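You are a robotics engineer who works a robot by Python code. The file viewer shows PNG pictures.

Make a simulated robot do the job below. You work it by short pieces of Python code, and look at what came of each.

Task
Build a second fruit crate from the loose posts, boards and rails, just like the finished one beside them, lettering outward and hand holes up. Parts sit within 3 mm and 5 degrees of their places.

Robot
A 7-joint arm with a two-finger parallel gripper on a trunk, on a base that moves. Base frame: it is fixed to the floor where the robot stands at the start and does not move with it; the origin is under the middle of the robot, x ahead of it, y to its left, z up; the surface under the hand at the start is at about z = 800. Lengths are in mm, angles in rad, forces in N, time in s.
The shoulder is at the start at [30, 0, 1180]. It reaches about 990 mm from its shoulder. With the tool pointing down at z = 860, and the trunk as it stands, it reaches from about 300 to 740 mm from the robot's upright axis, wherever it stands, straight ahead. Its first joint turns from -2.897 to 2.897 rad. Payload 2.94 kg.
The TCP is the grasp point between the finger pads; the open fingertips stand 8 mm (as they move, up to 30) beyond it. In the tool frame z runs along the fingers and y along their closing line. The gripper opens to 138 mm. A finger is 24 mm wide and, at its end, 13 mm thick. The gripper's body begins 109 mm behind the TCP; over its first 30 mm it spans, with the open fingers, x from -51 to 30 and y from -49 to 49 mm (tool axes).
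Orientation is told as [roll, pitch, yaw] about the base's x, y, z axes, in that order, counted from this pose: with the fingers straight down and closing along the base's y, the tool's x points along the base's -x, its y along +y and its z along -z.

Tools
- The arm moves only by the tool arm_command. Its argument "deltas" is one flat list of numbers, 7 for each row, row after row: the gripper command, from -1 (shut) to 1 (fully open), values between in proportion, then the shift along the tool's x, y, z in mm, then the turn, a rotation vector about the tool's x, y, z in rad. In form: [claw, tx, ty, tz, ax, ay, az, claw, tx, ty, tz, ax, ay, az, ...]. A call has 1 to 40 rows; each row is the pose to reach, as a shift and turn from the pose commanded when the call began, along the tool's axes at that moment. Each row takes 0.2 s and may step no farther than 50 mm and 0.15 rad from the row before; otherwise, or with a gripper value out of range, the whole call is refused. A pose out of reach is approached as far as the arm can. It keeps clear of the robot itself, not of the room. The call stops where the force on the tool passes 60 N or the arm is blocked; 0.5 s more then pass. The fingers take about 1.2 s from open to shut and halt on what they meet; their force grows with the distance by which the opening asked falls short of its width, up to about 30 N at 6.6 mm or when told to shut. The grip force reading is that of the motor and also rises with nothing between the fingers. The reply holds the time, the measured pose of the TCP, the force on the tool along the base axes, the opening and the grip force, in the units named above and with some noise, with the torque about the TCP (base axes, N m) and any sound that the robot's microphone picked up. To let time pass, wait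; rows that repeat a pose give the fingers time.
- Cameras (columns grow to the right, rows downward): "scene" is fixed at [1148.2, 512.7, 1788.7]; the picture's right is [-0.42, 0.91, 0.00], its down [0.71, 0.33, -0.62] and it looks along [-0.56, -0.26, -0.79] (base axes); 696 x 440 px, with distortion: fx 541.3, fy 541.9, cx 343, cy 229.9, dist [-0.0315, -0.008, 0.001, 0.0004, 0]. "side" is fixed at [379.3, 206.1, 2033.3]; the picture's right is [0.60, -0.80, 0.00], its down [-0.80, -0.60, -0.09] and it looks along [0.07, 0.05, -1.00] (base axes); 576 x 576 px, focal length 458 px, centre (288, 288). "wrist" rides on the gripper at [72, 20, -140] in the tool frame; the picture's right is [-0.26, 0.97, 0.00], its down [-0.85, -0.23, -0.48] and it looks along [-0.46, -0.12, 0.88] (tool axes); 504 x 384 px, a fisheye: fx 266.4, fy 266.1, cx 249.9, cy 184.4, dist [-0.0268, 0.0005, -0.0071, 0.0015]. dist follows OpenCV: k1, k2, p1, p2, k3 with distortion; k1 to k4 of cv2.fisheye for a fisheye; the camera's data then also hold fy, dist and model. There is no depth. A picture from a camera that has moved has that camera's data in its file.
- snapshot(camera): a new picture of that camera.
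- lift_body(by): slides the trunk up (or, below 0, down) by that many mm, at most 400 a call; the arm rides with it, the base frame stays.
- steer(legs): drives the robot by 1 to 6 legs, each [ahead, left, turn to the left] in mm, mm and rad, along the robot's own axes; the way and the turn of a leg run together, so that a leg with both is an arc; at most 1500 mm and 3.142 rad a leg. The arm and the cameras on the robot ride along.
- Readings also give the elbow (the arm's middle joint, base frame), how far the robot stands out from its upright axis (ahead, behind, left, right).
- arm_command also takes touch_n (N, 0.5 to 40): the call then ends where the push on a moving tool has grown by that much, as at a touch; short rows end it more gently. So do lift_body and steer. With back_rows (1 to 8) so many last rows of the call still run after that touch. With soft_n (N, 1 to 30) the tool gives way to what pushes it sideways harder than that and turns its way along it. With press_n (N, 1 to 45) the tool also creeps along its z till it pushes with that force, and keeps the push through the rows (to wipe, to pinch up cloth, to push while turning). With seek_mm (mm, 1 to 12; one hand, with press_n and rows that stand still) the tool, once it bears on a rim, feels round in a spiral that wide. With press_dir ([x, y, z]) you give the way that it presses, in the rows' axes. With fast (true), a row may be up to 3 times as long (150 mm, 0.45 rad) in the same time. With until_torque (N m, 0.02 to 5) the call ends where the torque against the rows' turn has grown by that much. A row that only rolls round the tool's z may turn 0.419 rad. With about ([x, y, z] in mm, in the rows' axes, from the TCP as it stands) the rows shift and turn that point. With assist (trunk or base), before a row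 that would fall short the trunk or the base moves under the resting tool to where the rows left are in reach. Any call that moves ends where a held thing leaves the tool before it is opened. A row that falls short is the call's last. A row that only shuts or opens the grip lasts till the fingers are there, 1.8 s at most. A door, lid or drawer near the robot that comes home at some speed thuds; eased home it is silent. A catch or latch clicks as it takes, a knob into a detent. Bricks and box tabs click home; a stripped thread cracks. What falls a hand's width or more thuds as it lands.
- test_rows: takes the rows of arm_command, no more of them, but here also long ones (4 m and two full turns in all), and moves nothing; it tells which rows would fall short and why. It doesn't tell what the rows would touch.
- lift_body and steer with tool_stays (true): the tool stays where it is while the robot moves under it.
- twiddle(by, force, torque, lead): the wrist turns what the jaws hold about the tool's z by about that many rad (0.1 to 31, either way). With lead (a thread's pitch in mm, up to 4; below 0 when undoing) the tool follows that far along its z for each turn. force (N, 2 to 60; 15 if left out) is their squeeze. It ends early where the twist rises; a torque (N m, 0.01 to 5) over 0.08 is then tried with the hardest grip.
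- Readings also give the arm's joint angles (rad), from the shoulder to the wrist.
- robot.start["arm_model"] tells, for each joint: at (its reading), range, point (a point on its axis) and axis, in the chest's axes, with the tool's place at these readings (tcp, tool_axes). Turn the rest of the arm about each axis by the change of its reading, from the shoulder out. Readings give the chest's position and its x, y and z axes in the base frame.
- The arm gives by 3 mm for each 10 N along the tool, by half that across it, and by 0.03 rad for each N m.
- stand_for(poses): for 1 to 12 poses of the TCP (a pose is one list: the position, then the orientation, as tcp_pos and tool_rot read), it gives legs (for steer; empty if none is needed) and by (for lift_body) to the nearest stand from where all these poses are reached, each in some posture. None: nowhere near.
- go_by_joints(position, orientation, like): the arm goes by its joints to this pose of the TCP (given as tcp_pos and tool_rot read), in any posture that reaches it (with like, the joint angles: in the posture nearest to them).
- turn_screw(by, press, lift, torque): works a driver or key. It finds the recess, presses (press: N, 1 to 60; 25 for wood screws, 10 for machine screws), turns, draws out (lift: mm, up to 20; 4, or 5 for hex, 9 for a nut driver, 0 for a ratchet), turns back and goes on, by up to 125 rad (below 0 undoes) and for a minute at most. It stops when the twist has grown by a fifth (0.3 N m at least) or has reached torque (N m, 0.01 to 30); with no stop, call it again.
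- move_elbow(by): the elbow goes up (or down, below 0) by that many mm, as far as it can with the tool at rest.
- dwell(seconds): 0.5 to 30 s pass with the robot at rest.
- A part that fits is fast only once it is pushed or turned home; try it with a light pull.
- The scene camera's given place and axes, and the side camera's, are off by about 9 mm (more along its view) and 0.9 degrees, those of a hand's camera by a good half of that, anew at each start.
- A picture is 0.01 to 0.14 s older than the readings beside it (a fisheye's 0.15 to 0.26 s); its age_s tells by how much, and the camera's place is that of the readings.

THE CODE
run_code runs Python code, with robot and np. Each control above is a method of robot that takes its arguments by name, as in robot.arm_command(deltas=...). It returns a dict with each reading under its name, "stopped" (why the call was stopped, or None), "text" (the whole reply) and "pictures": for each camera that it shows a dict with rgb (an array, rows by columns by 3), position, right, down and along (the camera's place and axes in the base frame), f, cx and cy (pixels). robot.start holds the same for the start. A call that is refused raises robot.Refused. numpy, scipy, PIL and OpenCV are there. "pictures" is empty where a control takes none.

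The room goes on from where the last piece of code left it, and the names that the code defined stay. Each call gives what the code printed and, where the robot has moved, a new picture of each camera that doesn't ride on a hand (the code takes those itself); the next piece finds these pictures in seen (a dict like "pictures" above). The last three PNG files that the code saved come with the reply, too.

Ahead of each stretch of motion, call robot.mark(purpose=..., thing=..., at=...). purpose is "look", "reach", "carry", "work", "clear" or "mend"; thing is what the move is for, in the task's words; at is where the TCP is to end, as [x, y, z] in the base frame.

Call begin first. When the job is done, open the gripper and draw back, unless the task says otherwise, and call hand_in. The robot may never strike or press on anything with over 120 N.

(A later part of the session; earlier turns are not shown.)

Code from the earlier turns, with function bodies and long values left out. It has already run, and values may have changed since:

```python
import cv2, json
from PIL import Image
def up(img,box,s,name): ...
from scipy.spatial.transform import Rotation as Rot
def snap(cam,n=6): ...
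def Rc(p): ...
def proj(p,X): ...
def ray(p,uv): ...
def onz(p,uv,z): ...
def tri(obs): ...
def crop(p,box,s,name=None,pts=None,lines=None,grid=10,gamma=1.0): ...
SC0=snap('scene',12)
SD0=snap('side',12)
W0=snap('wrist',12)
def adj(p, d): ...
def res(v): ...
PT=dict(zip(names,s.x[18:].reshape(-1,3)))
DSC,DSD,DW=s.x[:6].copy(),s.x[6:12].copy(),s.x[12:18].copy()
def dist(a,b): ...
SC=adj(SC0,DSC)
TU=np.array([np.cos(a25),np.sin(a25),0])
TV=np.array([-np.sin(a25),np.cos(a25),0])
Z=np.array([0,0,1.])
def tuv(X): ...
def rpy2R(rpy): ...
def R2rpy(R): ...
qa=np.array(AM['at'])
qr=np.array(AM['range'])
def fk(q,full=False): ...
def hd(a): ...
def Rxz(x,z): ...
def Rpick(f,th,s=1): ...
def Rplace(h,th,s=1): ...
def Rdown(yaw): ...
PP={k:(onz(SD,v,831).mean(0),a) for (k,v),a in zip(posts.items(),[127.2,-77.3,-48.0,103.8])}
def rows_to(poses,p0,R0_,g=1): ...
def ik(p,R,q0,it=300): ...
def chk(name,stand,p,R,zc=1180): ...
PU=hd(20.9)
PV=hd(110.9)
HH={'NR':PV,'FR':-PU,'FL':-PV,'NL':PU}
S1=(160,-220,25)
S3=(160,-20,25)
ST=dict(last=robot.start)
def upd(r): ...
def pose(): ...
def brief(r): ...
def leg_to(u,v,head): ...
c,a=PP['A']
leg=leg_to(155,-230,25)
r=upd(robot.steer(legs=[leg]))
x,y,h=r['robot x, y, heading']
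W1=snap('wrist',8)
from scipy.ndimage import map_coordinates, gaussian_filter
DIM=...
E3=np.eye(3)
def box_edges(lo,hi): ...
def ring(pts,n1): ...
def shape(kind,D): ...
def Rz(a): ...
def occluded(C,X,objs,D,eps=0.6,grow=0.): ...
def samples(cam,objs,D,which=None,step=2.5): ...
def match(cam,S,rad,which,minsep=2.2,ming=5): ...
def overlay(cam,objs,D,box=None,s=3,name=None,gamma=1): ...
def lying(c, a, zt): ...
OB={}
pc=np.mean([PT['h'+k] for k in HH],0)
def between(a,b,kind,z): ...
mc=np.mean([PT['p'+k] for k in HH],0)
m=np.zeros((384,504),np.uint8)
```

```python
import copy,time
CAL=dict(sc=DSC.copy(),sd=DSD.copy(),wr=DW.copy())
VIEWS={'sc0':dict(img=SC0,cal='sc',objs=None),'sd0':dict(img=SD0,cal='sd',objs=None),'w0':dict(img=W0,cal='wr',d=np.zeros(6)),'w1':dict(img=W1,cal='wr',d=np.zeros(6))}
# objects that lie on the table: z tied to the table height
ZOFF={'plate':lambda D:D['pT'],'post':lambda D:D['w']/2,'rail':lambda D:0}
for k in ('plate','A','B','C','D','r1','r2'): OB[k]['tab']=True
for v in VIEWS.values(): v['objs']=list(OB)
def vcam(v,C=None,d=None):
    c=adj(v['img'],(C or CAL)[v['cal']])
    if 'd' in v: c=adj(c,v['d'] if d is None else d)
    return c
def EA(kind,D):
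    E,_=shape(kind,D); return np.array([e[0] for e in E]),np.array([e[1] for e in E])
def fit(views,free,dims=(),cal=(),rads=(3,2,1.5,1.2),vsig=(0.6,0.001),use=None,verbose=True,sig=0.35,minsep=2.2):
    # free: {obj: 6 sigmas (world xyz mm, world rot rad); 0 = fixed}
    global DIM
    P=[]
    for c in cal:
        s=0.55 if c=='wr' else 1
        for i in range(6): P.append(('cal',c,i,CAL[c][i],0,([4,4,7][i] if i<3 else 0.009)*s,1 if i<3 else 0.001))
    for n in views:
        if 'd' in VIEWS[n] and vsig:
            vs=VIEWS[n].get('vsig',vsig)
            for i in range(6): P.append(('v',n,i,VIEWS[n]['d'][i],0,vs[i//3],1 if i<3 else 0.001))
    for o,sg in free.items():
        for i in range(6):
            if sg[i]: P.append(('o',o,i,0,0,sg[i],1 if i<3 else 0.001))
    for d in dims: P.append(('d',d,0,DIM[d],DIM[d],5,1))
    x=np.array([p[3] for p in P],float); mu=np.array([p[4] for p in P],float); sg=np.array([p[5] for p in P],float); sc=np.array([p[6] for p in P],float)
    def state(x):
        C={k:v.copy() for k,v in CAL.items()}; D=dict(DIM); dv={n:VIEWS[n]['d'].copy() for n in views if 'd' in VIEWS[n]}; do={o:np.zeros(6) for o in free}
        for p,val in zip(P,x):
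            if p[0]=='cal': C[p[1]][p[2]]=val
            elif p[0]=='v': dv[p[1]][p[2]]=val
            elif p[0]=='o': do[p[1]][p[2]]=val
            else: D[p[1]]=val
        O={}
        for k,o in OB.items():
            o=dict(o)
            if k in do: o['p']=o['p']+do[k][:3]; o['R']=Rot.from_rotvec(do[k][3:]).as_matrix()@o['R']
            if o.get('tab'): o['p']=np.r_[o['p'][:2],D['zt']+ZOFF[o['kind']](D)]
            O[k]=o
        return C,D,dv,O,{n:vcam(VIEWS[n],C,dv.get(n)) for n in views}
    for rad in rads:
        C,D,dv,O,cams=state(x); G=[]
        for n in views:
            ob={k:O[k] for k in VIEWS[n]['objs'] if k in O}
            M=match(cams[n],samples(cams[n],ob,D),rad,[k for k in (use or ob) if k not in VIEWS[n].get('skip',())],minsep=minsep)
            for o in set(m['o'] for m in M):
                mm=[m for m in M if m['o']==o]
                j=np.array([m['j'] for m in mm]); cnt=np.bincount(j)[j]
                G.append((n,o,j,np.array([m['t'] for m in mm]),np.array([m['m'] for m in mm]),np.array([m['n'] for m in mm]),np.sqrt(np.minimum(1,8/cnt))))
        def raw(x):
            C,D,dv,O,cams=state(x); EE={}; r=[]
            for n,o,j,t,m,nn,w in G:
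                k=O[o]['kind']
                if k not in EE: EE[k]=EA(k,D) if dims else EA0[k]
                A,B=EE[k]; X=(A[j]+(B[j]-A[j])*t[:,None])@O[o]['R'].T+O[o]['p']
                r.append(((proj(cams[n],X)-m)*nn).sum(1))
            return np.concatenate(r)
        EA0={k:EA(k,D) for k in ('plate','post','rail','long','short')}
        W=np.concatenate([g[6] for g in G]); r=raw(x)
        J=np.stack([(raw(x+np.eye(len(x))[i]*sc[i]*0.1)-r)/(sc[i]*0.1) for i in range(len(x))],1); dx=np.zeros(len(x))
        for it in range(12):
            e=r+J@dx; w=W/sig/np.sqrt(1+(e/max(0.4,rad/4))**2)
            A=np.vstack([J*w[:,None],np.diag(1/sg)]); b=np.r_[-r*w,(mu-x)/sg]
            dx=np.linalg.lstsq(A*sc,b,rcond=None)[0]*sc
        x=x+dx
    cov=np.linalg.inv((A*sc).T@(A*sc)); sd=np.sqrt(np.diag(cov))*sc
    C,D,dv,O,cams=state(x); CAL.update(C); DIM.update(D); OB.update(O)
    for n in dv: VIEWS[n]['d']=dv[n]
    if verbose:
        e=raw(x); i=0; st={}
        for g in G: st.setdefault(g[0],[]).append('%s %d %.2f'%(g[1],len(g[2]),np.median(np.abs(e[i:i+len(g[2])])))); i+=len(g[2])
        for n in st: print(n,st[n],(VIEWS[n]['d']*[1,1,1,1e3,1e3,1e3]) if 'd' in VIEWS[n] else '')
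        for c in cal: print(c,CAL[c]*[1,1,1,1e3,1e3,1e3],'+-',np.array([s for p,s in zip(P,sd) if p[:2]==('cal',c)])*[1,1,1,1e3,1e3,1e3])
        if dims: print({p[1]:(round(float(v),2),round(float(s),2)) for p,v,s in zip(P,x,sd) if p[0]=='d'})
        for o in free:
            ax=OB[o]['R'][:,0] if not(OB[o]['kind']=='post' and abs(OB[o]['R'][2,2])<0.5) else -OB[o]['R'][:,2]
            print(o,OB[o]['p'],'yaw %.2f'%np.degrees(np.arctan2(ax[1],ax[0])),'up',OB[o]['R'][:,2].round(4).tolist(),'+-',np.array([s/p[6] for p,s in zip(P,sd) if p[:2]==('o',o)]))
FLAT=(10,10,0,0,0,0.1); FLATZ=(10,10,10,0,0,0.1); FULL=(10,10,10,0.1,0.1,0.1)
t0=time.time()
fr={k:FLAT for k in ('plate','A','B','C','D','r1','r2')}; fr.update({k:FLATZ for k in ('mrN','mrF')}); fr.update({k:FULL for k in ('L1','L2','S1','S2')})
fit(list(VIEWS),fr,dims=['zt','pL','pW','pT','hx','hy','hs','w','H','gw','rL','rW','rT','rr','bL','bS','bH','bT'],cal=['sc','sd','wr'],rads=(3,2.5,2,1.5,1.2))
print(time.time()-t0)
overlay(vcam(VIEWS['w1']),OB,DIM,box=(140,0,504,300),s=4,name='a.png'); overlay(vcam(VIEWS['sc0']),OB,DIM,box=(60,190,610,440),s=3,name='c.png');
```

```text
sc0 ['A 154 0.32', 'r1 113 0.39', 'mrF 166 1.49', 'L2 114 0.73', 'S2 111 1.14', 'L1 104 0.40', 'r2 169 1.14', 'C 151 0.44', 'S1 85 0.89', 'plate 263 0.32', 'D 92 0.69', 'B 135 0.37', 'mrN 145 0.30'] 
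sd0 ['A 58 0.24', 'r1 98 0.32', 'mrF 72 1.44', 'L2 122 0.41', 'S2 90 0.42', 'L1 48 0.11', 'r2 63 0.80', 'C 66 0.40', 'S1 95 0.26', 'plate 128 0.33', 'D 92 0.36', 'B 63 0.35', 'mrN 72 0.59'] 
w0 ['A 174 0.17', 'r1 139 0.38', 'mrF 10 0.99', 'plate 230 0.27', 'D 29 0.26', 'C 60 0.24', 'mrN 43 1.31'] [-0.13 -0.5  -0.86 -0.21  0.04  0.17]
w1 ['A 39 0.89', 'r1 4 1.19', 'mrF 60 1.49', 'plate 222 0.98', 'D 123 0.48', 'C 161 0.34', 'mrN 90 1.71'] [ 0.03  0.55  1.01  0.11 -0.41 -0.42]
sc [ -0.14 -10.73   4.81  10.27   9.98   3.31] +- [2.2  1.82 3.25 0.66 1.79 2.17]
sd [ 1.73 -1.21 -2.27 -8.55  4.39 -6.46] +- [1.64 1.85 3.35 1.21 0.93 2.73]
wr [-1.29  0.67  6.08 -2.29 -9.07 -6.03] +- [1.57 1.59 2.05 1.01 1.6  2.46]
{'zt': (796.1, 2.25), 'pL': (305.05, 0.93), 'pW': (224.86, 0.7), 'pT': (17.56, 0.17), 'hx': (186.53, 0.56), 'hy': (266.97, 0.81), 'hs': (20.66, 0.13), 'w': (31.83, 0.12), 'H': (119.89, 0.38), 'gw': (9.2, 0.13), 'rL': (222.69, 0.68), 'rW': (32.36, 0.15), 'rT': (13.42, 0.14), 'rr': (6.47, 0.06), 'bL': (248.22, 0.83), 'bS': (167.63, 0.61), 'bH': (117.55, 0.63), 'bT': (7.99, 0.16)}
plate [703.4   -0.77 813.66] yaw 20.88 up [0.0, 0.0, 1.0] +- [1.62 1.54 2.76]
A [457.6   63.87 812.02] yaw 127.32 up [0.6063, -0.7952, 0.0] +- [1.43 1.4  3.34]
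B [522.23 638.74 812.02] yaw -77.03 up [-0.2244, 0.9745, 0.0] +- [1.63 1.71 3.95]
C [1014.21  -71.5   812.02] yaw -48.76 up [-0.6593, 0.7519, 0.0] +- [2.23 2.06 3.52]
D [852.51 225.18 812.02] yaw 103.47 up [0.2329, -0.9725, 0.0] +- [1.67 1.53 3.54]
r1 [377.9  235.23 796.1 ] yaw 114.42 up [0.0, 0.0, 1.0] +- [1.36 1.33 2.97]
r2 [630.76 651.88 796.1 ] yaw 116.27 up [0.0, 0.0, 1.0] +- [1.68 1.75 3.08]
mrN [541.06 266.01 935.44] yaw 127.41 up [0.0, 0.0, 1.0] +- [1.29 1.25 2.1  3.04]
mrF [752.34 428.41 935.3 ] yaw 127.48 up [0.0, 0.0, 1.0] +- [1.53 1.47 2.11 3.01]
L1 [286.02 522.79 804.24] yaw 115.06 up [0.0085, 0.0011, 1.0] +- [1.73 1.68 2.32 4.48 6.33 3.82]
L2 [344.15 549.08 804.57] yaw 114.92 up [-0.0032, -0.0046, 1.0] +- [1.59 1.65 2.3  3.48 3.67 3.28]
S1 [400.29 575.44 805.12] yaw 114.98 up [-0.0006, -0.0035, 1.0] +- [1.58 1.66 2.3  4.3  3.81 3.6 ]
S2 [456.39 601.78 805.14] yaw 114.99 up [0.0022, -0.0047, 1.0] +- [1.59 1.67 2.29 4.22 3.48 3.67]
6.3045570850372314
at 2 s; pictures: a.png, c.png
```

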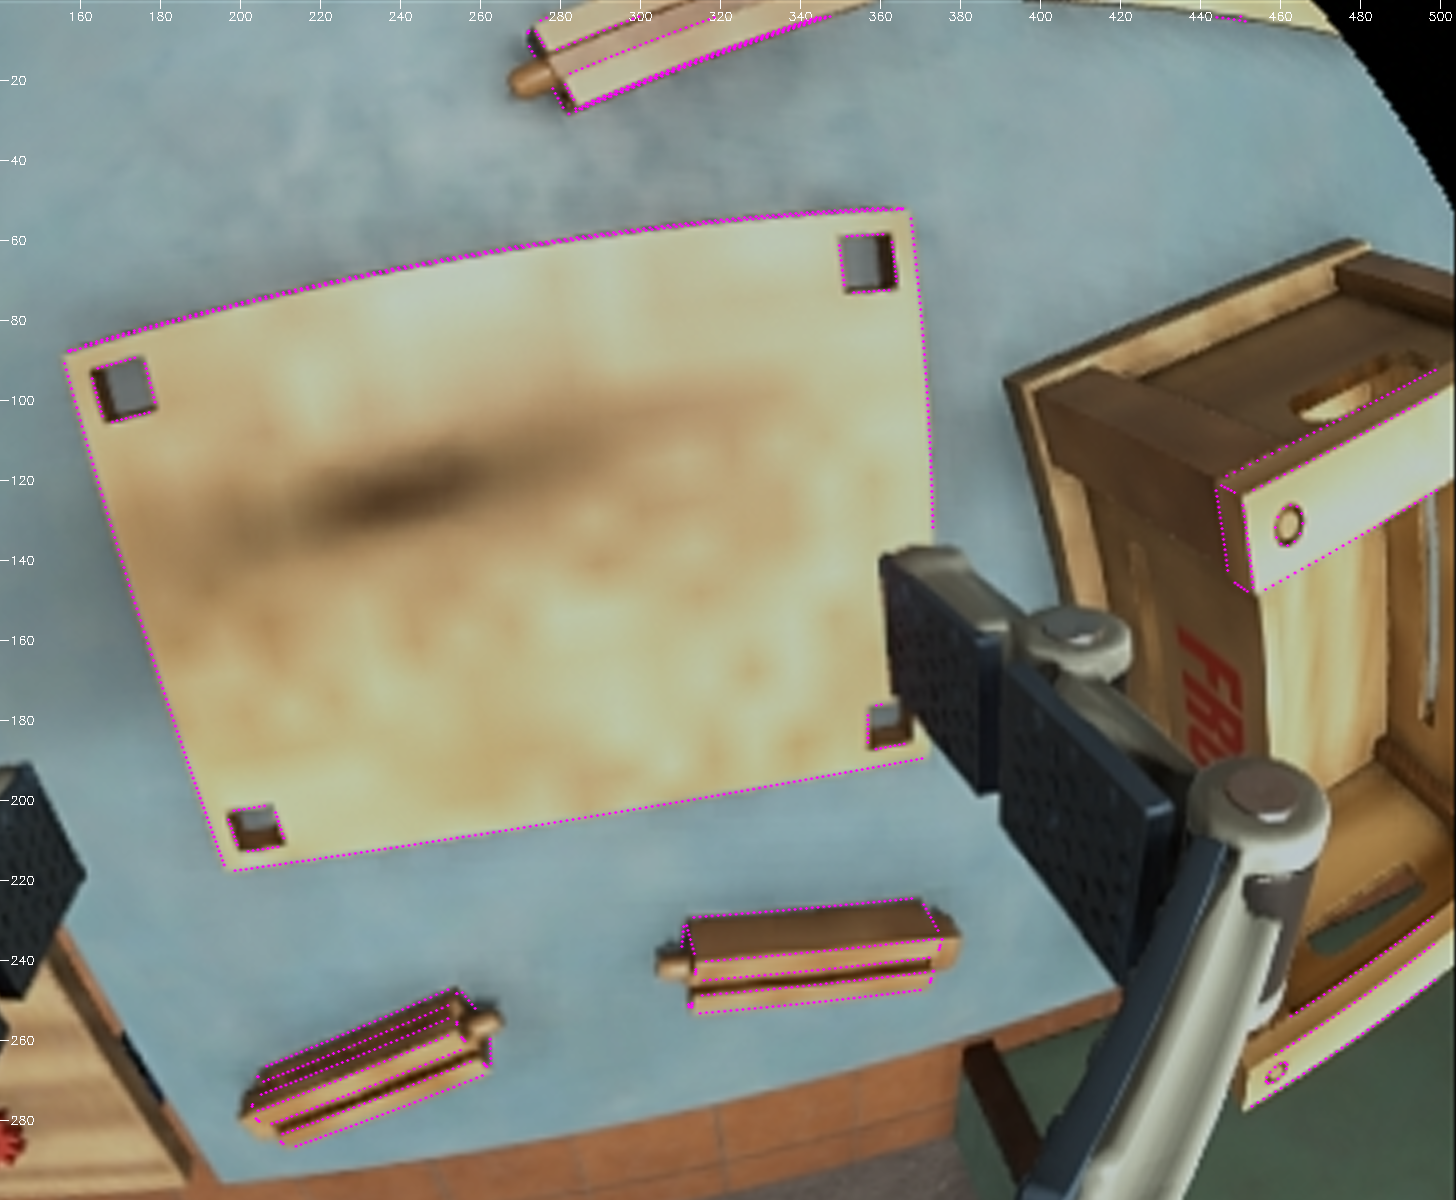

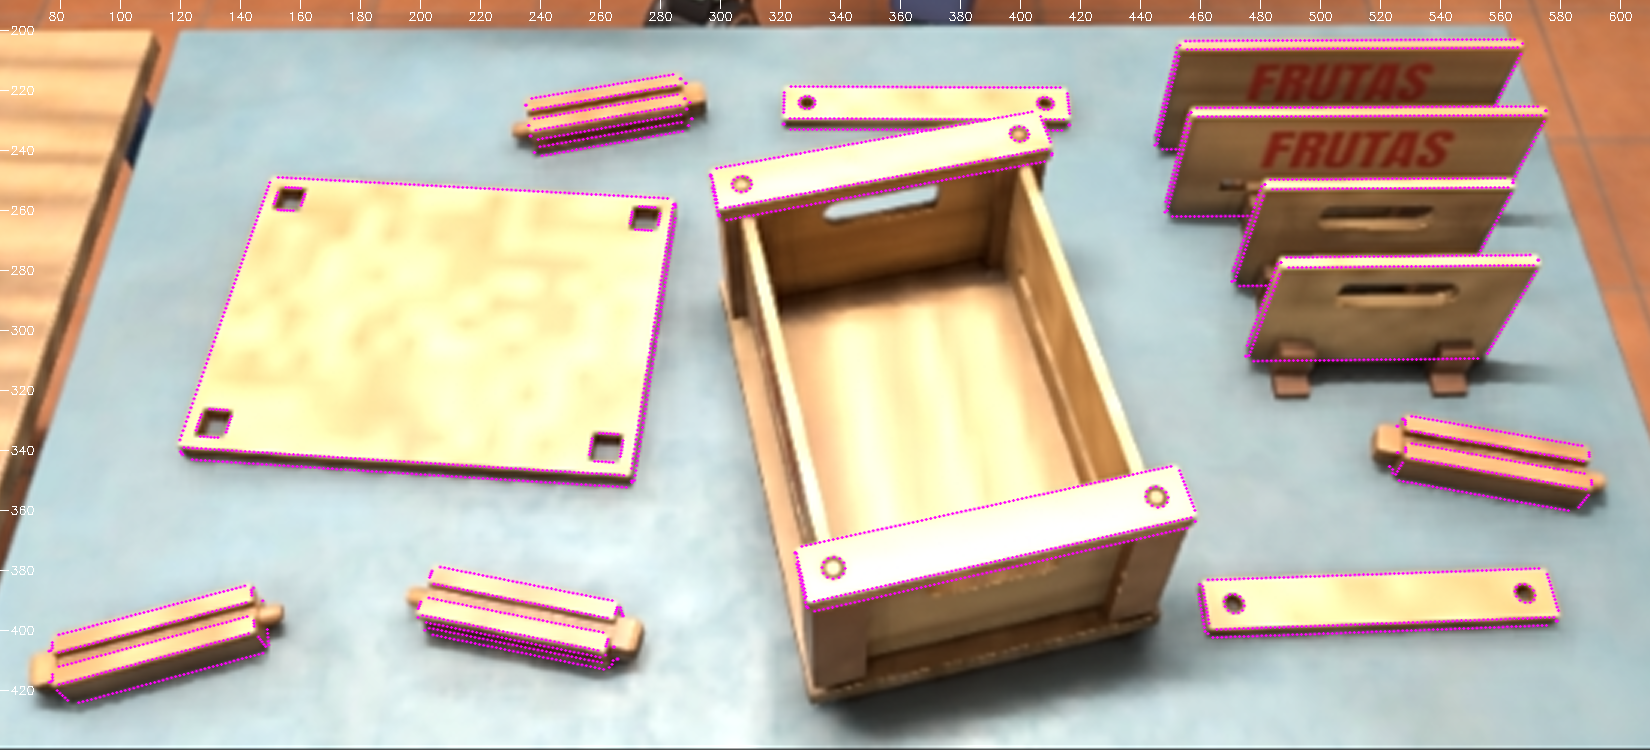

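```python
import inspect
from scipy.special import comb
ST['g']=138.
def gcmd(w): return float(np.clip(w/69.-1,-1,1))
def sstep(x): x=np.clip(x,0,1); return x*x*(3-2*x)
def cur_rpy(near=None):
    e=np.array(ST['last']['tool_rot'],float)
    if near is not None: e[2]+=2*np.pi*np.round((near-e[2])/(2*np.pi))
    return e
def plan(ctrl,rpy1,w=None,rwin=(0,1),gwin=(0,0.7),vmax=42,wmax=0.13,yaw0=None,start=None,minrows=3):
    p0,e0=start if start else (pose()[0],cur_rpy(rpy1[2] if yaw0 is None else yaw0))
    C=np.array([p0]+[np.array(c,float) for c in ctrl]); n=len(C)-1; t=np.linspace(0,1,400)
    Pn=sum(comb(n,i)*(t**i*(1-t)**(n-i))[:,None]*C[i] for i in range(n+1))
    lin=np.clip((t-rwin[0])/(rwin[1]-rwin[0]),0,1); k=lin if rwin==(0,1) else 0.5*lin+0.5*sstep(lin)
    En=e0+(np.array(rpy1)-e0)*k[:,None]; Rn=Rot.from_euler('xyz',En)
    dc=np.maximum(np.linalg.norm(np.diff(Pn,axis=0),axis=1)/vmax,(Rn[:-1].inv()*Rn[1:]).magnitude()/wmax); cs=np.r_[0,np.cumsum(dc)]
    N=max(minrows,int(np.ceil(cs[-1]+2.2))); v=np.ones(N); v[0]=0.45; v[-1]=0.25
    if N>3: v[-2]=0.65; v[1]=0.85
    s=np.cumsum(v)/v.sum(); ts=np.interp(s*cs[-1],cs+np.arange(400)*1e-9,t) if cs[-1]>0 else s
    g0=ST['g']; w=g0 if w is None else w; out=[]
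    for tt in ts:
        p=np.array([np.interp(tt,t,Pn[:,i]) for i in range(3)]); e=np.array([np.interp(tt,t,En[:,i]) for i in range(3)])
        out.append((p,rpy2R(e),g0+(w-g0)*np.clip((tt-gwin[0])/(gwin[1]-gwin[0]),0,1)))
    return out
def torows(path):
    p0,Ra=pose(); out=[]; prev=np.zeros(3)
    for p,R,w in path:
        rv=Rot.from_matrix(Ra.T@R).as_rotvec(); a=np.linalg.norm(rv)
        if a>1e-6 and np.linalg.norm(rv-prev)>np.linalg.norm(rv*(1-2*np.pi/a)-prev): rv=rv*(1-2*np.pi/a)
        prev=rv; out+=[gcmd(w)]+list(Ra.T@(p-p0))+list(rv)
    return [float(x) for x in out]
def test(path): 
    r=robot.test_rows(deltas=torows(path)); print(len(path),'rows:',r['text']); return 'would fall short' not in r['text']
def run(path,**kw):
    r=upd(robot.arm_command(deltas=torows(path),**kw)); ST['g']=path[-1][2]; brief(r)
    p,R=pose(); print('off',p-path[-1][0],Rot.from_matrix(R@path[-1][1].T).as_rotvec()*1e3); return r
def mark(purpose,thing,at): robot.mark(purpose=purpose,thing=thing,at=[float(x) for x in at])
def look(name,objs=None,n=6):
    W=snap('wrist',n); W['tcp']=pose(); W['width']=ST['last']['width']; W['q']=ST['last']['joint angles']
    VIEWS[name]=dict(img=W,cal='wr',d=np.zeros(6),objs=list(OB) if objs is None else objs)
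    p,R=W['tcp']; print('cam in tool',R.T@(W['position']-p)); return W
def pickpose(k,th,flip=False,back=90,clear=4.5):
    o=OB[k]; f=-o['R'][:,2]; a=np.arctan2(f[1],f[0]); t=np.radians(th)
    p=o['p']-f*back; p[2]=DIM['zt']+30*np.cos(t)+12*np.sin(t)+clear
    e=np.array([0,-t,a]) if flip else np.array([0,t,a-np.pi])
    e[2]=(e[2]-0.436+np.pi)%(2*np.pi)-np.pi+0.436
    return p,e
DIM['zt']=798.
p,e=pickpose('A',45); R=rpy2R(e); pre=p-R[:,2]*70; print(p,e,pre)
path=plan([pre-R[:,2]*60+Z*20,pre],e,w=62,rwin=(0,0.9))
if test(path):
    mark('reach','near post',p); run(path)
    W=look('w2'); overlay(vcam(VIEWS['w2']),OB,DIM,name='a.png')
```

```text
[512.16  -7.7  832.2 ] [ 0.    0.79 -0.92] [542.17 -47.06 881.7 ]
15 rows: every row is in reach
{'stopped': None, 't': 6.0, 'tcp_pos': [541.5, -45.4, 880.2], 'tool_rot': [-0.002, 0.788, -0.919], 'ft_force': [0.2, 0.5, -0.2], 'ft_torque': [-0.01, 0.03, -0.01], 'width': 61.4, 'finger_force': 0.1, 'joint angles': [0.571, 0.806, -0.042, 2.087, 0.646, 1.0, 0.176]}
["joints allow a turn about the tool's z of: [3.316, -4.712]"]
off [-0.67  1.66 -1.5 ] [1.21 2.7  1.83]
cam in tool [  74.08   19.47 -139.53]
at 6 s; pictures: scene, side, a.png
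```

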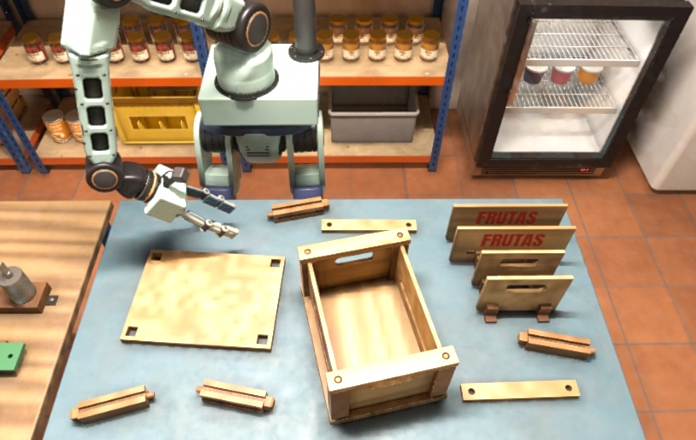

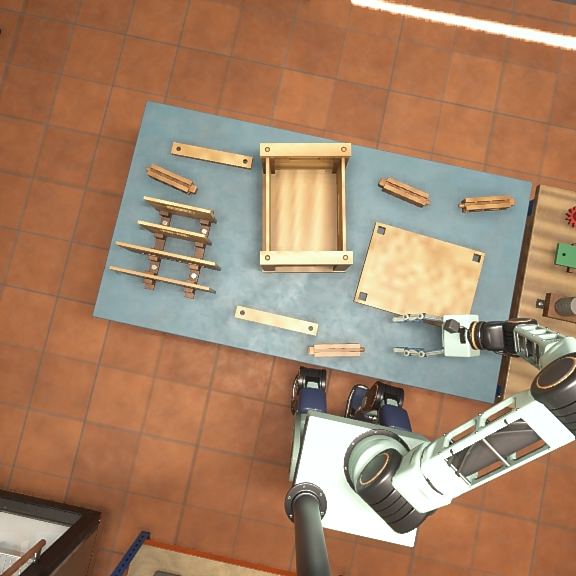

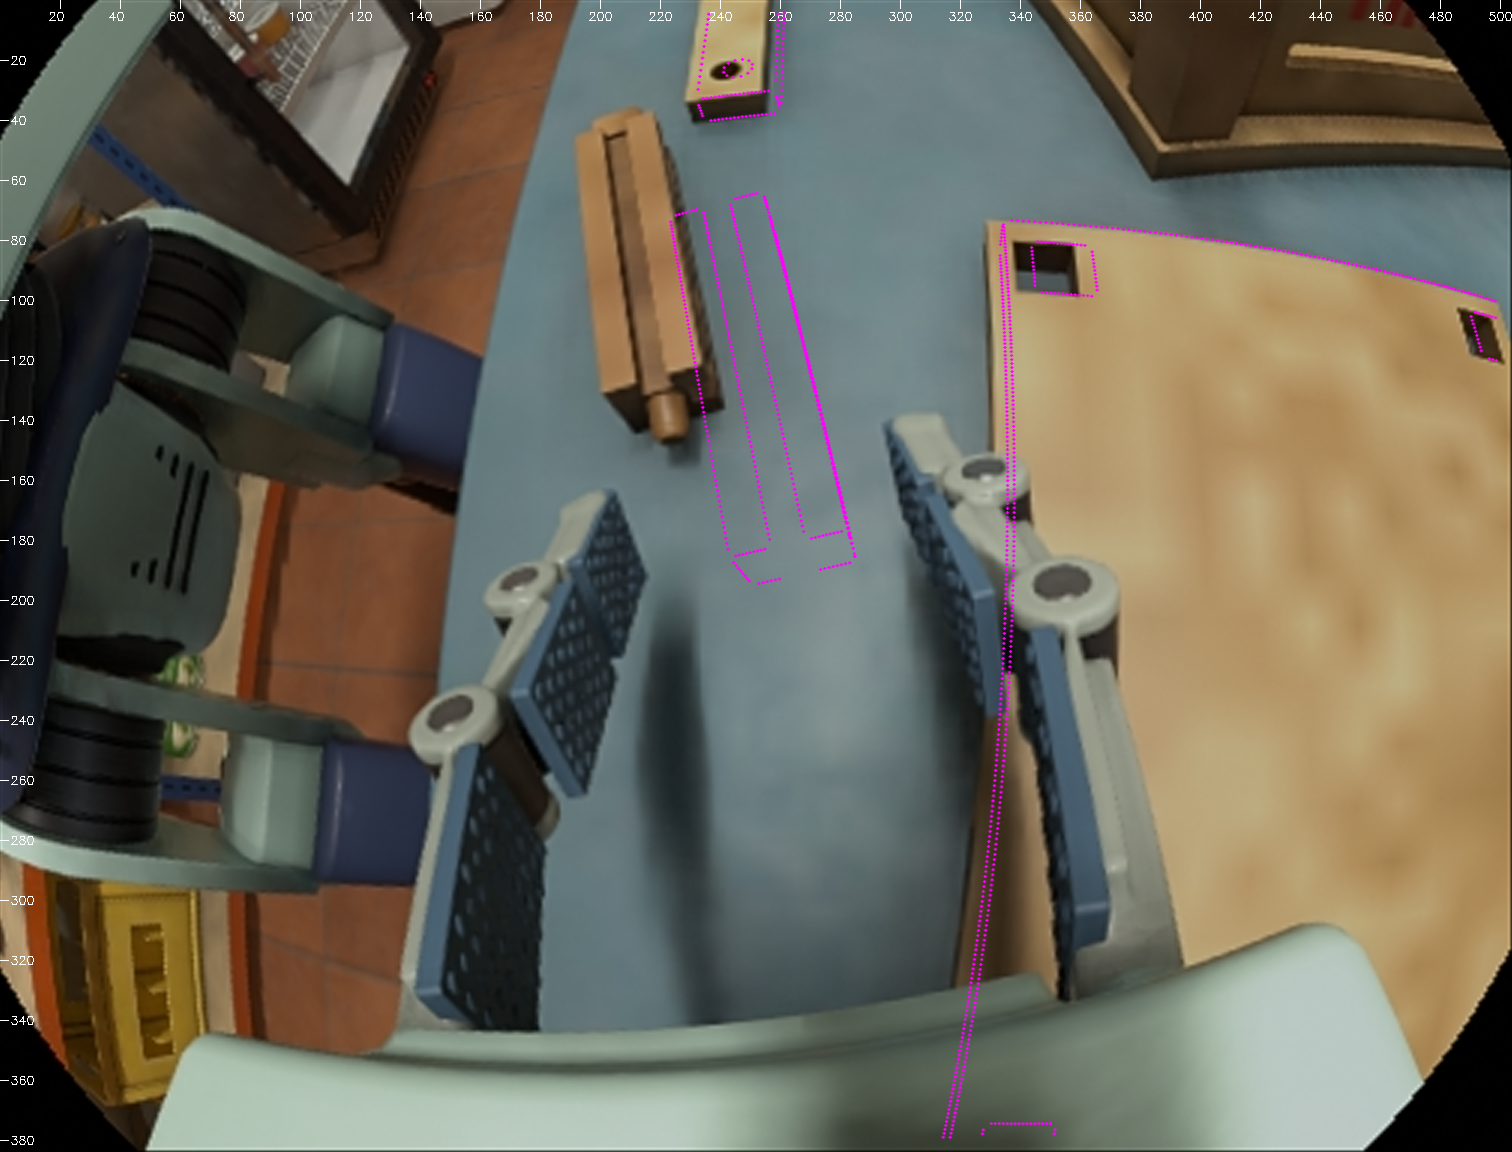

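```python
SC1=snap('scene',8); SD1=snap('side',8)
OB['A0']=dict(OB['A'])
for n in ('sc0','sd0','w0','w1'): VIEWS[n]['objs']=['A0' if k=='A' else k for k in VIEWS[n]['objs']]
cam=adj(SD1,CAL['sd'])
crop(SD1,(295,330,375,370),14,'a.png')
d1=np.abs(SC1['rgb'].astype(int)-SC0['rgb']).sum(2); d2=np.abs(SD1['rgb'].astype(int)-SD0['rgb']).sum(2)
im=np.zeros((576,696+576),np.uint8); im[:440,:696]=np.clip(d1*2,0,255); im[:,696:]=np.clip(d2*2,0,255); Image.fromarray(im).save('b.png')
crop(VIEWS['w2']['img'],(170,0,380,240),6,'c.png')
```

```text
at 6 s; pictures: a.png, b.png, c.png
```

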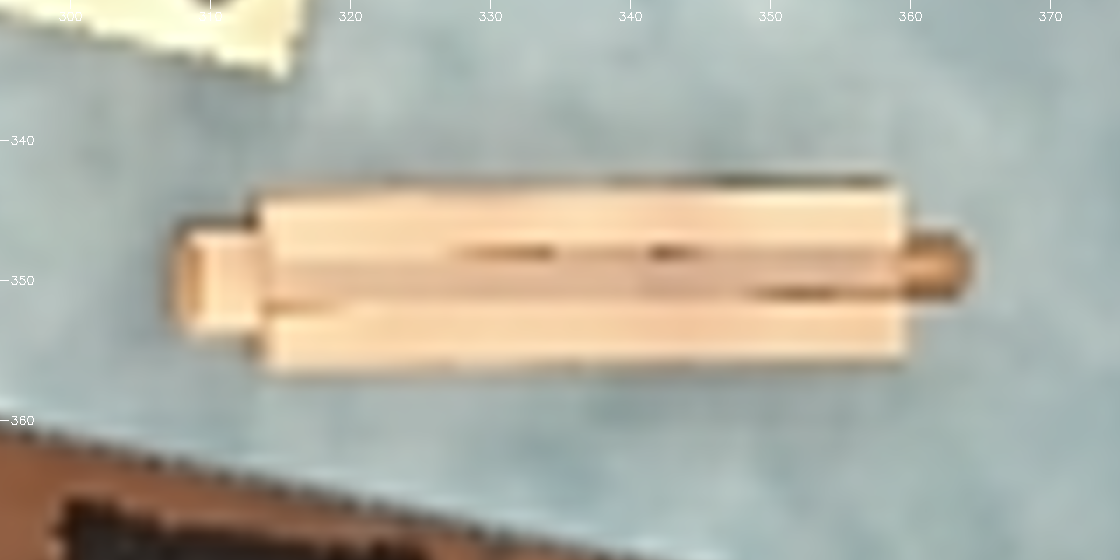

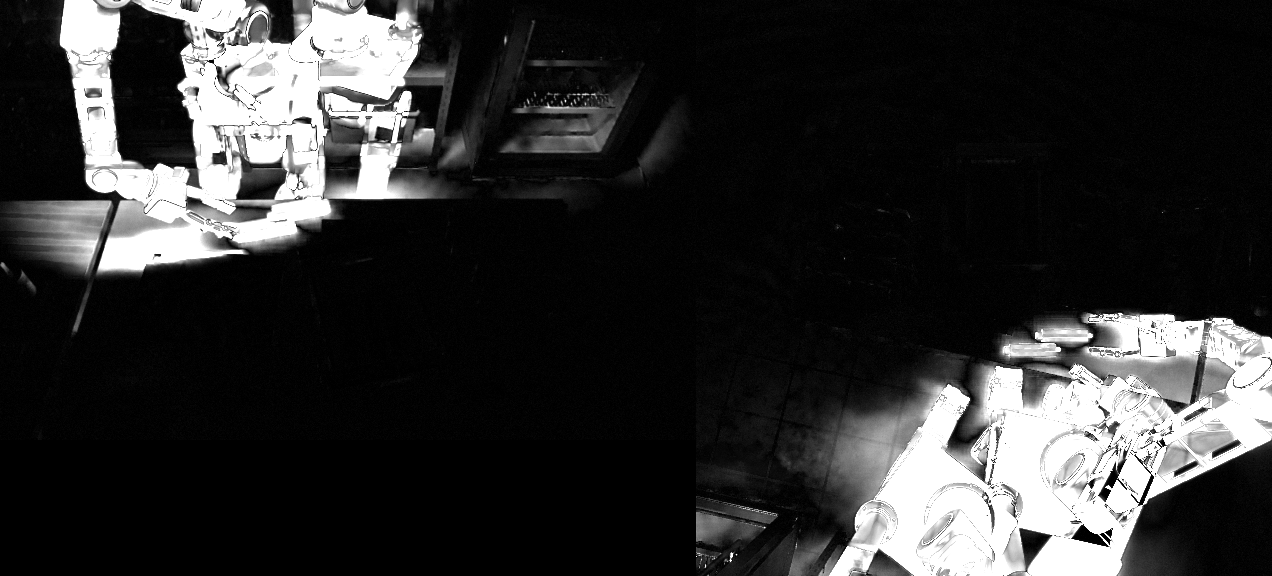

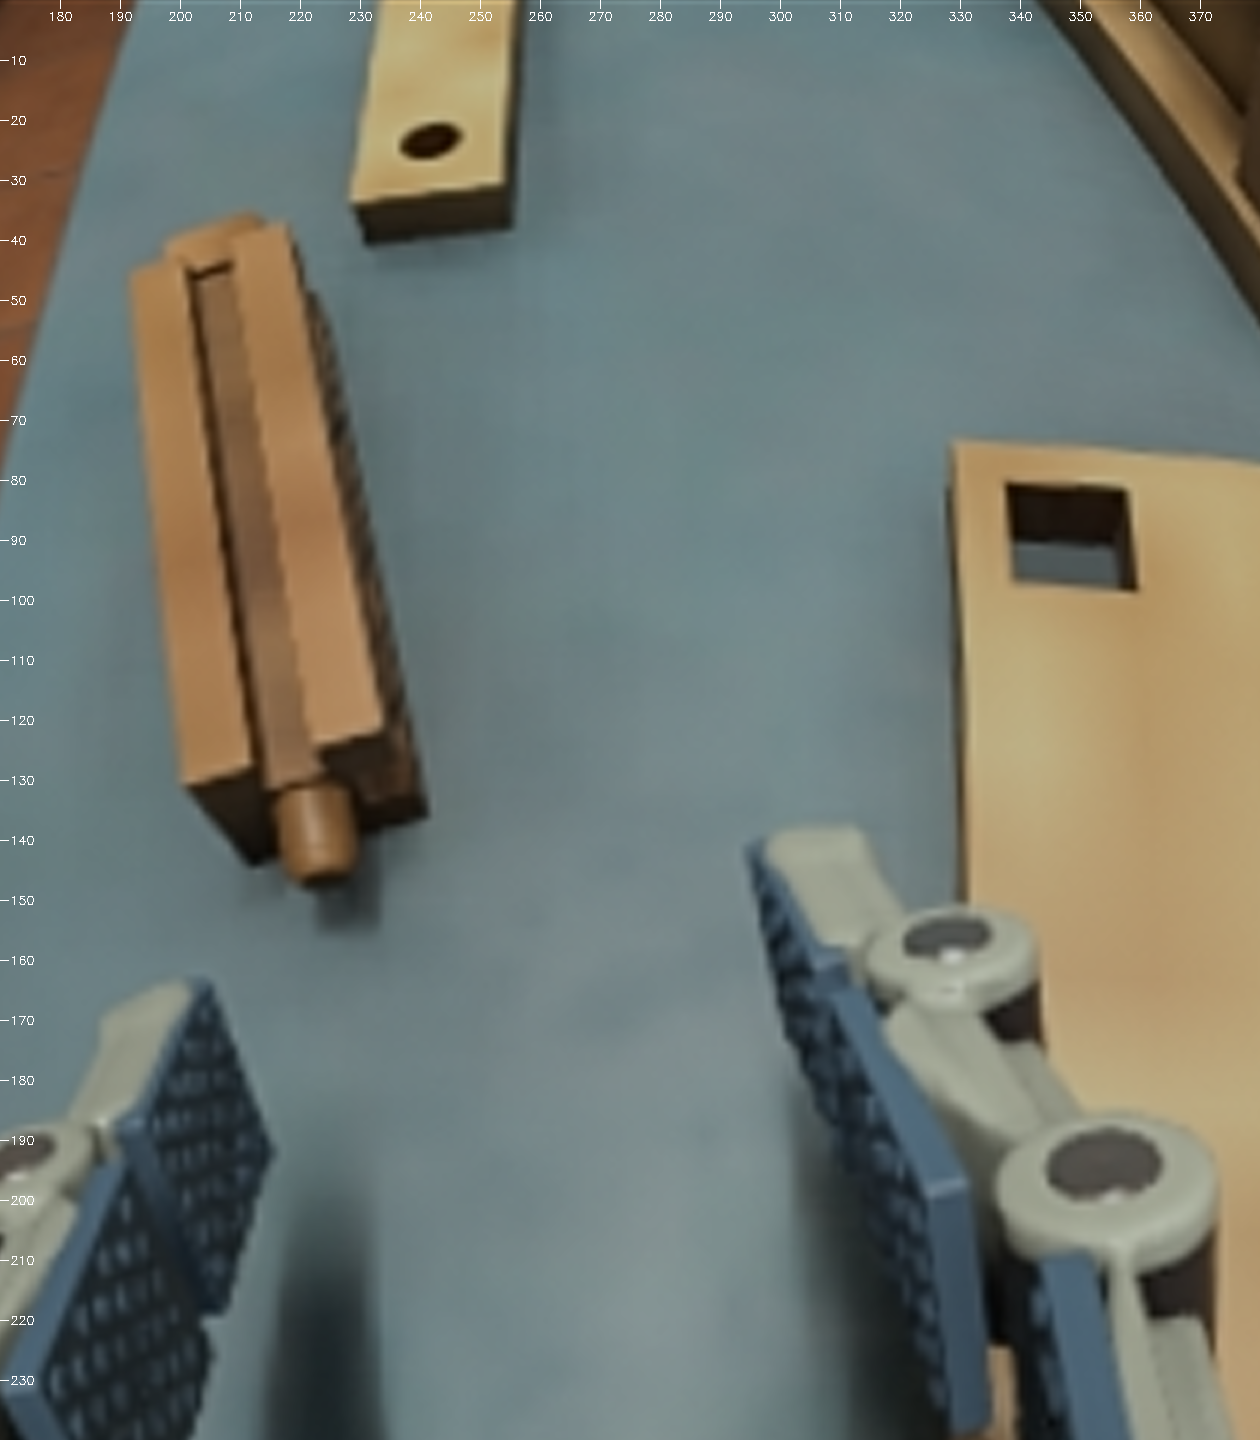

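```python
def fit(views,free,dims=(),cal=(),rads=(3,2,1.5,1.2),vsig=(0.6,0.001),use=None,verbose=True,sig=0.35,minsep=2.2,extra=None):
    P=[]
    for c in cal:
        s=0.55 if c=='wr' else 1
        for i in range(6): P.append(('cal',c,i,CAL[c][i],0,([5,5,8][i] if i<3 else 0.011)*s,1 if i<3 else 0.001))
    for n in views:
        if 'd' in VIEWS[n] and vsig:
            vs=VIEWS[n].get('vsig',vsig)
            for i in range(6): P.append(('v',n,i,VIEWS[n]['d'][i],0,vs[i//3],1 if i<3 else 0.001))
    for o,sg in free.items():
        for i in range(6):
            if sg[i]: P.append(('o',o,i,0,0,sg[i],1 if i<3 else 0.001))
    for d in dims: P.append(('d',d,0,DIM[d],DIM[d],5,1))
    x=np.array([p[3] for p in P],float); mu=np.array([p[4] for p in P],float); sg=np.array([p[5] for p in P],float); sc=np.array([p[6] for p in P],float)
    def state(x):
        C={k:v.copy() for k,v in CAL.items()}; D=dict(DIM); dv={n:VIEWS[n]['d'].copy() for n in views if 'd' in VIEWS[n]}; do={o:np.zeros(6) for o in free}
        for p,val in zip(P,x):
            if p[0]=='cal': C[p[1]][p[2]]=val
            elif p[0]=='v': dv[p[1]][p[2]]=val
            elif p[0]=='o': do[p[1]][p[2]]=val
            else: D[p[1]]=val
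        O={}
        for k,o in OB.items():
            o=dict(o)
            if k in do:
                Rn=Rot.from_rotvec(do[k][3:]).as_matrix()@o['R']; pv=o.get('pivot',np.zeros(3))
                o['p']=o['p']+do[k][:3]+o['R']@pv-Rn@pv; o['R']=Rn
            if o.get('tab'): o['p']=np.r_[o['p'][:2],D['zt']+ZOFF[o['kind']](D)]
            O[k]=o
        return C,D,dv,O,{n:vcam(VIEWS[n],C,dv.get(n)) for n in views}
    for rad in rads:
        C,D,dv,O,cams=state(x); G=[]
        for n in views:
            ob={k:O[k] for k in VIEWS[n]['objs'] if k in O}
            M=match(cams[n],samples(cams[n],ob,D),rad,[k for k in (use or ob) if k not in VIEWS[n].get('skip',())],minsep=minsep)
            for o in sorted(set(m['o'] for m in M)):
                mm=[m for m in M if m['o']==o]
                j=np.array([m['j'] for m in mm]); cnt=np.bincount(j)[j]
                G.append((n,o,j,np.array([m['t'] for m in mm]),np.array([m['m'] for m in mm]),np.array([m['n'] for m in mm]),np.sqrt(np.minimum(1,8/cnt))))
        def raw(x):
            C,D,dv,O,cams=state(x); EE={}; r=[]
            for n,o,j,t,m,nn,w in G:
                k=O[o]['kind']
                if k not in EE: EE[k]=EA(k,D) if dims else EA0[k]
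                A,B=EE[k]; X=(A[j]+(B[j]-A[j])*t[:,None])@O[o]['R'].T+O[o]['p']
                r.append(((proj(cams[n],X)-m)*nn).sum(1))
            if extra: r.append(extra(C,D,O,cams))
            return np.concatenate(r)
        EA0={k:EA(k,D) for k in ('plate','post','rail','long','short')}
        r=raw(x); W=np.concatenate([g[6] for g in G]); ne=len(r)-len(W); W=np.r_[W,np.ones(ne)]
        J=np.stack([(raw(x+np.eye(len(x))[i]*sc[i]*0.1)-r)/(sc[i]*0.1) for i in range(len(x))],1); dx=np.zeros(len(x))
        for it in range(12):
            e=r+J@dx; w=W/sig/np.sqrt(1+(e/max(0.4,rad/4))**2)
            if ne: w[-ne:]=1
            A=np.vstack([J*w[:,None],np.diag(1/sg)]); b=np.r_[-r*w,(mu-x)/sg]
            dx=np.linalg.lstsq(A*sc,b,rcond=None)[0]*sc
        x=x+dx
    cov=np.linalg.inv((A*sc).T@(A*sc)); sd=np.sqrt(np.diag(cov))*sc; e=raw(x)
    C,D,dv,O,cams=state(x); CAL.update(C); DIM.update(D); OB.update(O)
    for n in dv: VIEWS[n]['d']=dv[n]
    if verbose:
        i=0; st={}
        for g in G: st.setdefault(g[0],[]).append('%s %d %.2f'%(g[1],len(g[2]),np.median(np.abs(e[i:i+len(g[2])])))); i+=len(g[2])
        for n in st: print(n,'|'.join(st[n]),(VIEWS[n]['d']*[1,1,1,1e3,1e3,1e3]) if 'd' in VIEWS[n] else '')
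        if ne: print('extra',e[-ne:])
        for c in cal: print(c,CAL[c]*[1,1,1,1e3,1e3,1e3],'+-',np.array([s for p,s in zip(P,sd) if p[:2]==('cal',c)])*[1,1,1,1e3,1e3,1e3])
        if dims: print({p[1]:(round(float(v),2),round(float(s),2)) for p,v,s in zip(P,x,sd) if p[0]=='d'})
        for o in free:
            ax=OB[o]['R'][:,0] if not(OB[o]['kind']=='post' and abs(OB[o]['R'][2,2])<0.5) else -OB[o]['R'][:,2]
            print(o,OB[o]['p'],'yaw %.2f'%np.degrees(np.arctan2(ax[1],ax[0])),'z-axis',OB[o]['R'][:,2].round(4).tolist(),'+-',np.array([s/p[6] for p,s in zip(P,sd) if p[:2]==('o',o)]))
q=onz(cam,[(313.5,344.2),(359.6,343.2),(359.8,355.7),(314,356.7)],DIM['zt']+32); f=(q[0]+q[3]-q[1]-q[2])/2
OB['A']=dict(lying(q.mean(0),np.degrees(np.arctan2(f[1],f[0])),DIM['zt']),tab=True); print(OB['A']['p'],tuv(q.mean(0)))
BODY=[(0,384),(60,342),(140,338),(345,320),(440,303),(460,315),(490,384)]
def mkmask(*polys):
    m=np.zeros((384,504),np.uint8)
    for pl in polys+(BODY,): cv2.fillPoly(m,[np.array(pl,np.int32)],1)
    return m
MASK62=mkmask([(206,159),(220,192),(200,266),(186,290),(184,345),(128,345),(134,240),(158,196),(184,166)],[(290,138),(316,134),(324,148),(346,152),(348,183),(376,192),(376,222),(398,325),(350,335),(326,242),(296,172)])
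VIEWS['w2']['img']['mask']=MASK62; VIEWS['w2']['objs']=[k for k in OB if k!='A0']; VIEWS['w2']['skip']=('L1','L2','S1','S2','r2','B','mrF','mrN')
VIEWS['sc1']=dict(img=SC1,cal='sc',objs=['A']); VIEWS['sd1']=dict(img=SD1,cal='sd',objs=['A'])
fit(['sc1','sd1'],{'A':FLAT})
VIEWS['w2']['d']=np.array([3.5,0,0,0,0,0.]); VIEWS['w2']['vsig']=(5,0.01)
fit(['w2'],{},rads=(4,3,2,1.5))
del VIEWS['w2']['vsig']
fr={k:FLAT for k in ('plate','A','A0','B','C','D','r1','r2')}; fr.update({k:FLATZ for k in ('mrN','mrF')}); fr.update({k:FULL for k in ('L1','L2','S1','S2')})
ALLD=['zt','pL','pW','pT','hx','hy','hs','w','H','gw','rL','rW','rT','rr','bL','bS','bH','bT']
fit(list(VIEWS),fr,dims=ALLD,cal=['sc','sd','wr'],rads=(2,2,1.5,1.2))
def vover(n,**kw): return overlay(vcam(VIEWS[n]),{k:OB[k] for k in VIEWS[n]['objs'] if k in OB},DIM,**kw)
vover('w2',box=(170,0,504,240),s=5,name='a.png');
```

```text
[374.72 108.45 814.  ] [[ 399.41 -118.42  830.  ]]
sc1 A 147 0.25 
sd1 A 60 0.22 
A [373.9  111.07 813.92] yaw 128.20 z-axis [0.6184, -0.7859, 0.0] +- [0.29 0.31 3.87]
w2 A 49 0.20|plate 114 0.09|r1 52 0.07 [ 5.17  0.42 -4.6   0.82 -0.3  -0.91]
sc0 A0 154 0.27|B 135 0.11|C 152 0.22|D 92 0.16|L1 104 0.13|L2 114 0.12|S1 85 0.07|S2 111 0.19|mrF 167 0.23|mrN 145 0.20|plate 263 0.13|r1 113 0.15|r2 169 0.17 
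sd0 A0 58 0.06|B 63 0.10|C 66 0.15|D 92 0.11|L1 48 0.09|L2 123 0.13|S1 95 0.09|S2 90 0.14|mrF 72 0.07|mrN 72 0.06|plate 128 0.08|r1 98 0.09|r2 63 0.10 
w0 A0 174 0.12|C 57 0.14|D 29 0.13|mrF 10 0.10|mrN 43 0.07|plate 230 0.13|r1 139 0.08 [-0.57 -0.5  -0.68 -0.18 -0.34  0.19]
w1 A0 39 0.34|C 161 0.19|D 125 0.20|mrF 60 0.08|mrN 90 0.12|plate 221 0.12|r1 4 0.85 [ 0.28  0.37  1.16  0.17 -0.43 -0.26]
w2 A 47 0.22|plate 114 0.08|r1 54 0.11 [ 0.32  0.03 -0.43 -0.04  0.49 -0.02]
sc1 A 147 0.26 
sd1 A 59 0.26 
sc [ -0.77 -15.77   9.9    8.79  12.18   5.65] +- [1.91 1.61 3.16 0.61 1.45 1.61]
sd [-0.27  0.54  0.15 -8.66  4.33 -3.34] +- [1.37 1.72 3.46 1.22 0.91 2.03]
wr [  0.48  -2.17   3.17  -2.11 -10.17  -3.34] +- [1.17 0.81 1.74 0.93 1.07 1.92]
{'zt': (798.77, 1.52), 'pL': (303.64, 0.77), 'pW': (223.85, 0.59), 'pT': (17.4, 0.16), 'hx': (185.75, 0.47), 'hy': (265.83, 0.66), 'hs': (20.68, 0.1), 'w': (31.7, 0.11), 'H': (119.35, 0.32), 'gw': (9.14, 0.11), 'rL': (221.71, 0.58), 'rW': (32.12, 0.13), 'rT': (13.39, 0.12), 'rr': (6.45, 0.06), 'bL': (247.14, 0.73), 'bS': (166.87, 0.55), 'bH': (117.28, 0.61), 'bT': (7.96, 0.16)}
plate [698.7    0.08 816.17] yaw 20.70 z-axis [0.0, 0.0, 1.0] +- [0.78 1.19 2.13]
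A [370.12 112.04 814.62] yaw 128.39 z-axis [0.621, -0.7838, 0.0] +- [0.84 1.12 2.97]
A0 [454.24  65.25 814.62] yaw 127.12 z-axis [0.6035, -0.7974, 0.0] +- [0.73 1.09 2.74]
B [520.24 637.44 814.62] yaw -77.20 z-axis [-0.2215, 0.9752, 0.0] +- [1.32 1.65 3.49]
C [1007.86  -71.35  814.62] yaw -48.93 z-axis [-0.657, 0.7539, 0.0] +- [1.36 1.57 3.04]
D [847.8  224.52 814.62] yaw 103.30 z-axis [0.23, -0.9732, 0.0] +- [1.06 1.28 3.05]
r1 [375.31 236.09 798.77] yaw 114.21 z-axis [0.0, 0.0, 1.0] +- [0.85 1.13 2.37]
r2 [628.34 650.18 798.77] yaw 116.09 z-axis [0.0, 0.0, 1.0] +- [1.35 1.67 2.5 ]
mrN [537.89 266.16 937.51] yaw 127.23 z-axis [0.0, 0.0, 1.0] +- [0.78 1.1  1.55 2.44]
mrF [748.63 427.14 937.49] yaw 127.30 z-axis [0.0, 0.0, 1.0] +- [1.11 1.35 1.57 2.4 ]
L1 [284.65 522.66 806.43] yaw 114.88 z-axis [0.0089, 0.001, 1.0] +- [1.44 1.57 1.64 4.47 6.34 3.37]
L2 [342.64 548.65 806.86] yaw 114.74 z-axis [-0.003, -0.0048, 1.0] +- [1.29 1.57 1.61 3.49 3.68 2.73]
S1 [398.62 574.74 807.53] yaw 114.81 z-axis [-0.0004, -0.0036, 1.0] +- [1.28 1.59 1.62 4.32 3.83 3.11]
S2 [454.56 600.82 807.62] yaw 114.81 z-axis [0.0023, -0.0053, 1.0] +- [1.29 1.61 1.6  4.23 3.48 3.19]
at 6 s; pictures: a.png
```

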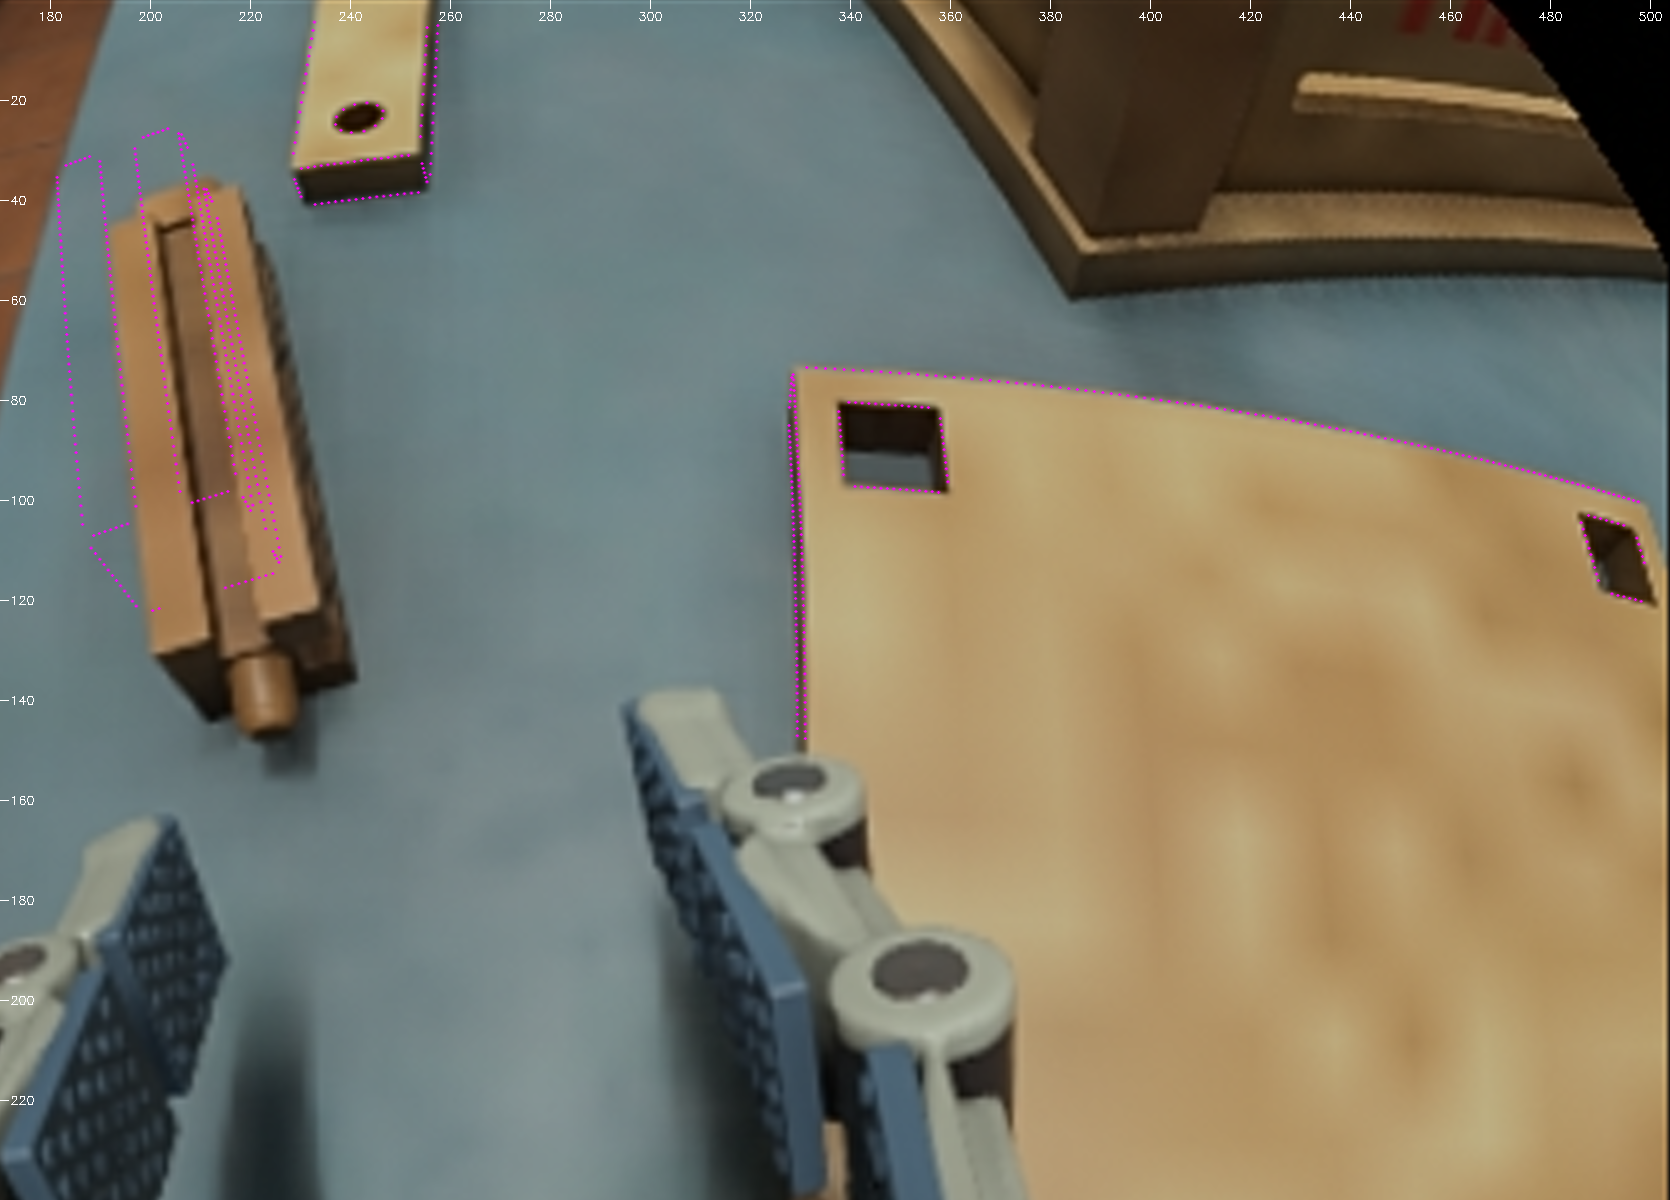

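```python
VIEWS['w2']['skip']+=('A',)
W=look('w3',objs=[k for k in OB if k!='A0']); W['mask']=MASK62; VIEWS['w3']['skip']=('L1','L2','S1','S2','r2','B','mrF','mrN')
print(W['position'],VIEWS['w2']['img']['position'],W['age_s'])
s=snap('side',4); print(np.abs(s['rgb'].astype(int)-SD1['rgb'])[335:365,295:375].max())
vover('w3',box=(170,0,504,240),s=5,name='a.png');
```

```text
cam in tool [  74.08   19.47 -139.53]
[ 585.5  -70.5 1031.1] [ 585.5  -70.5 1031.1] 0.22
2
at 6 s; pictures: a.png
```

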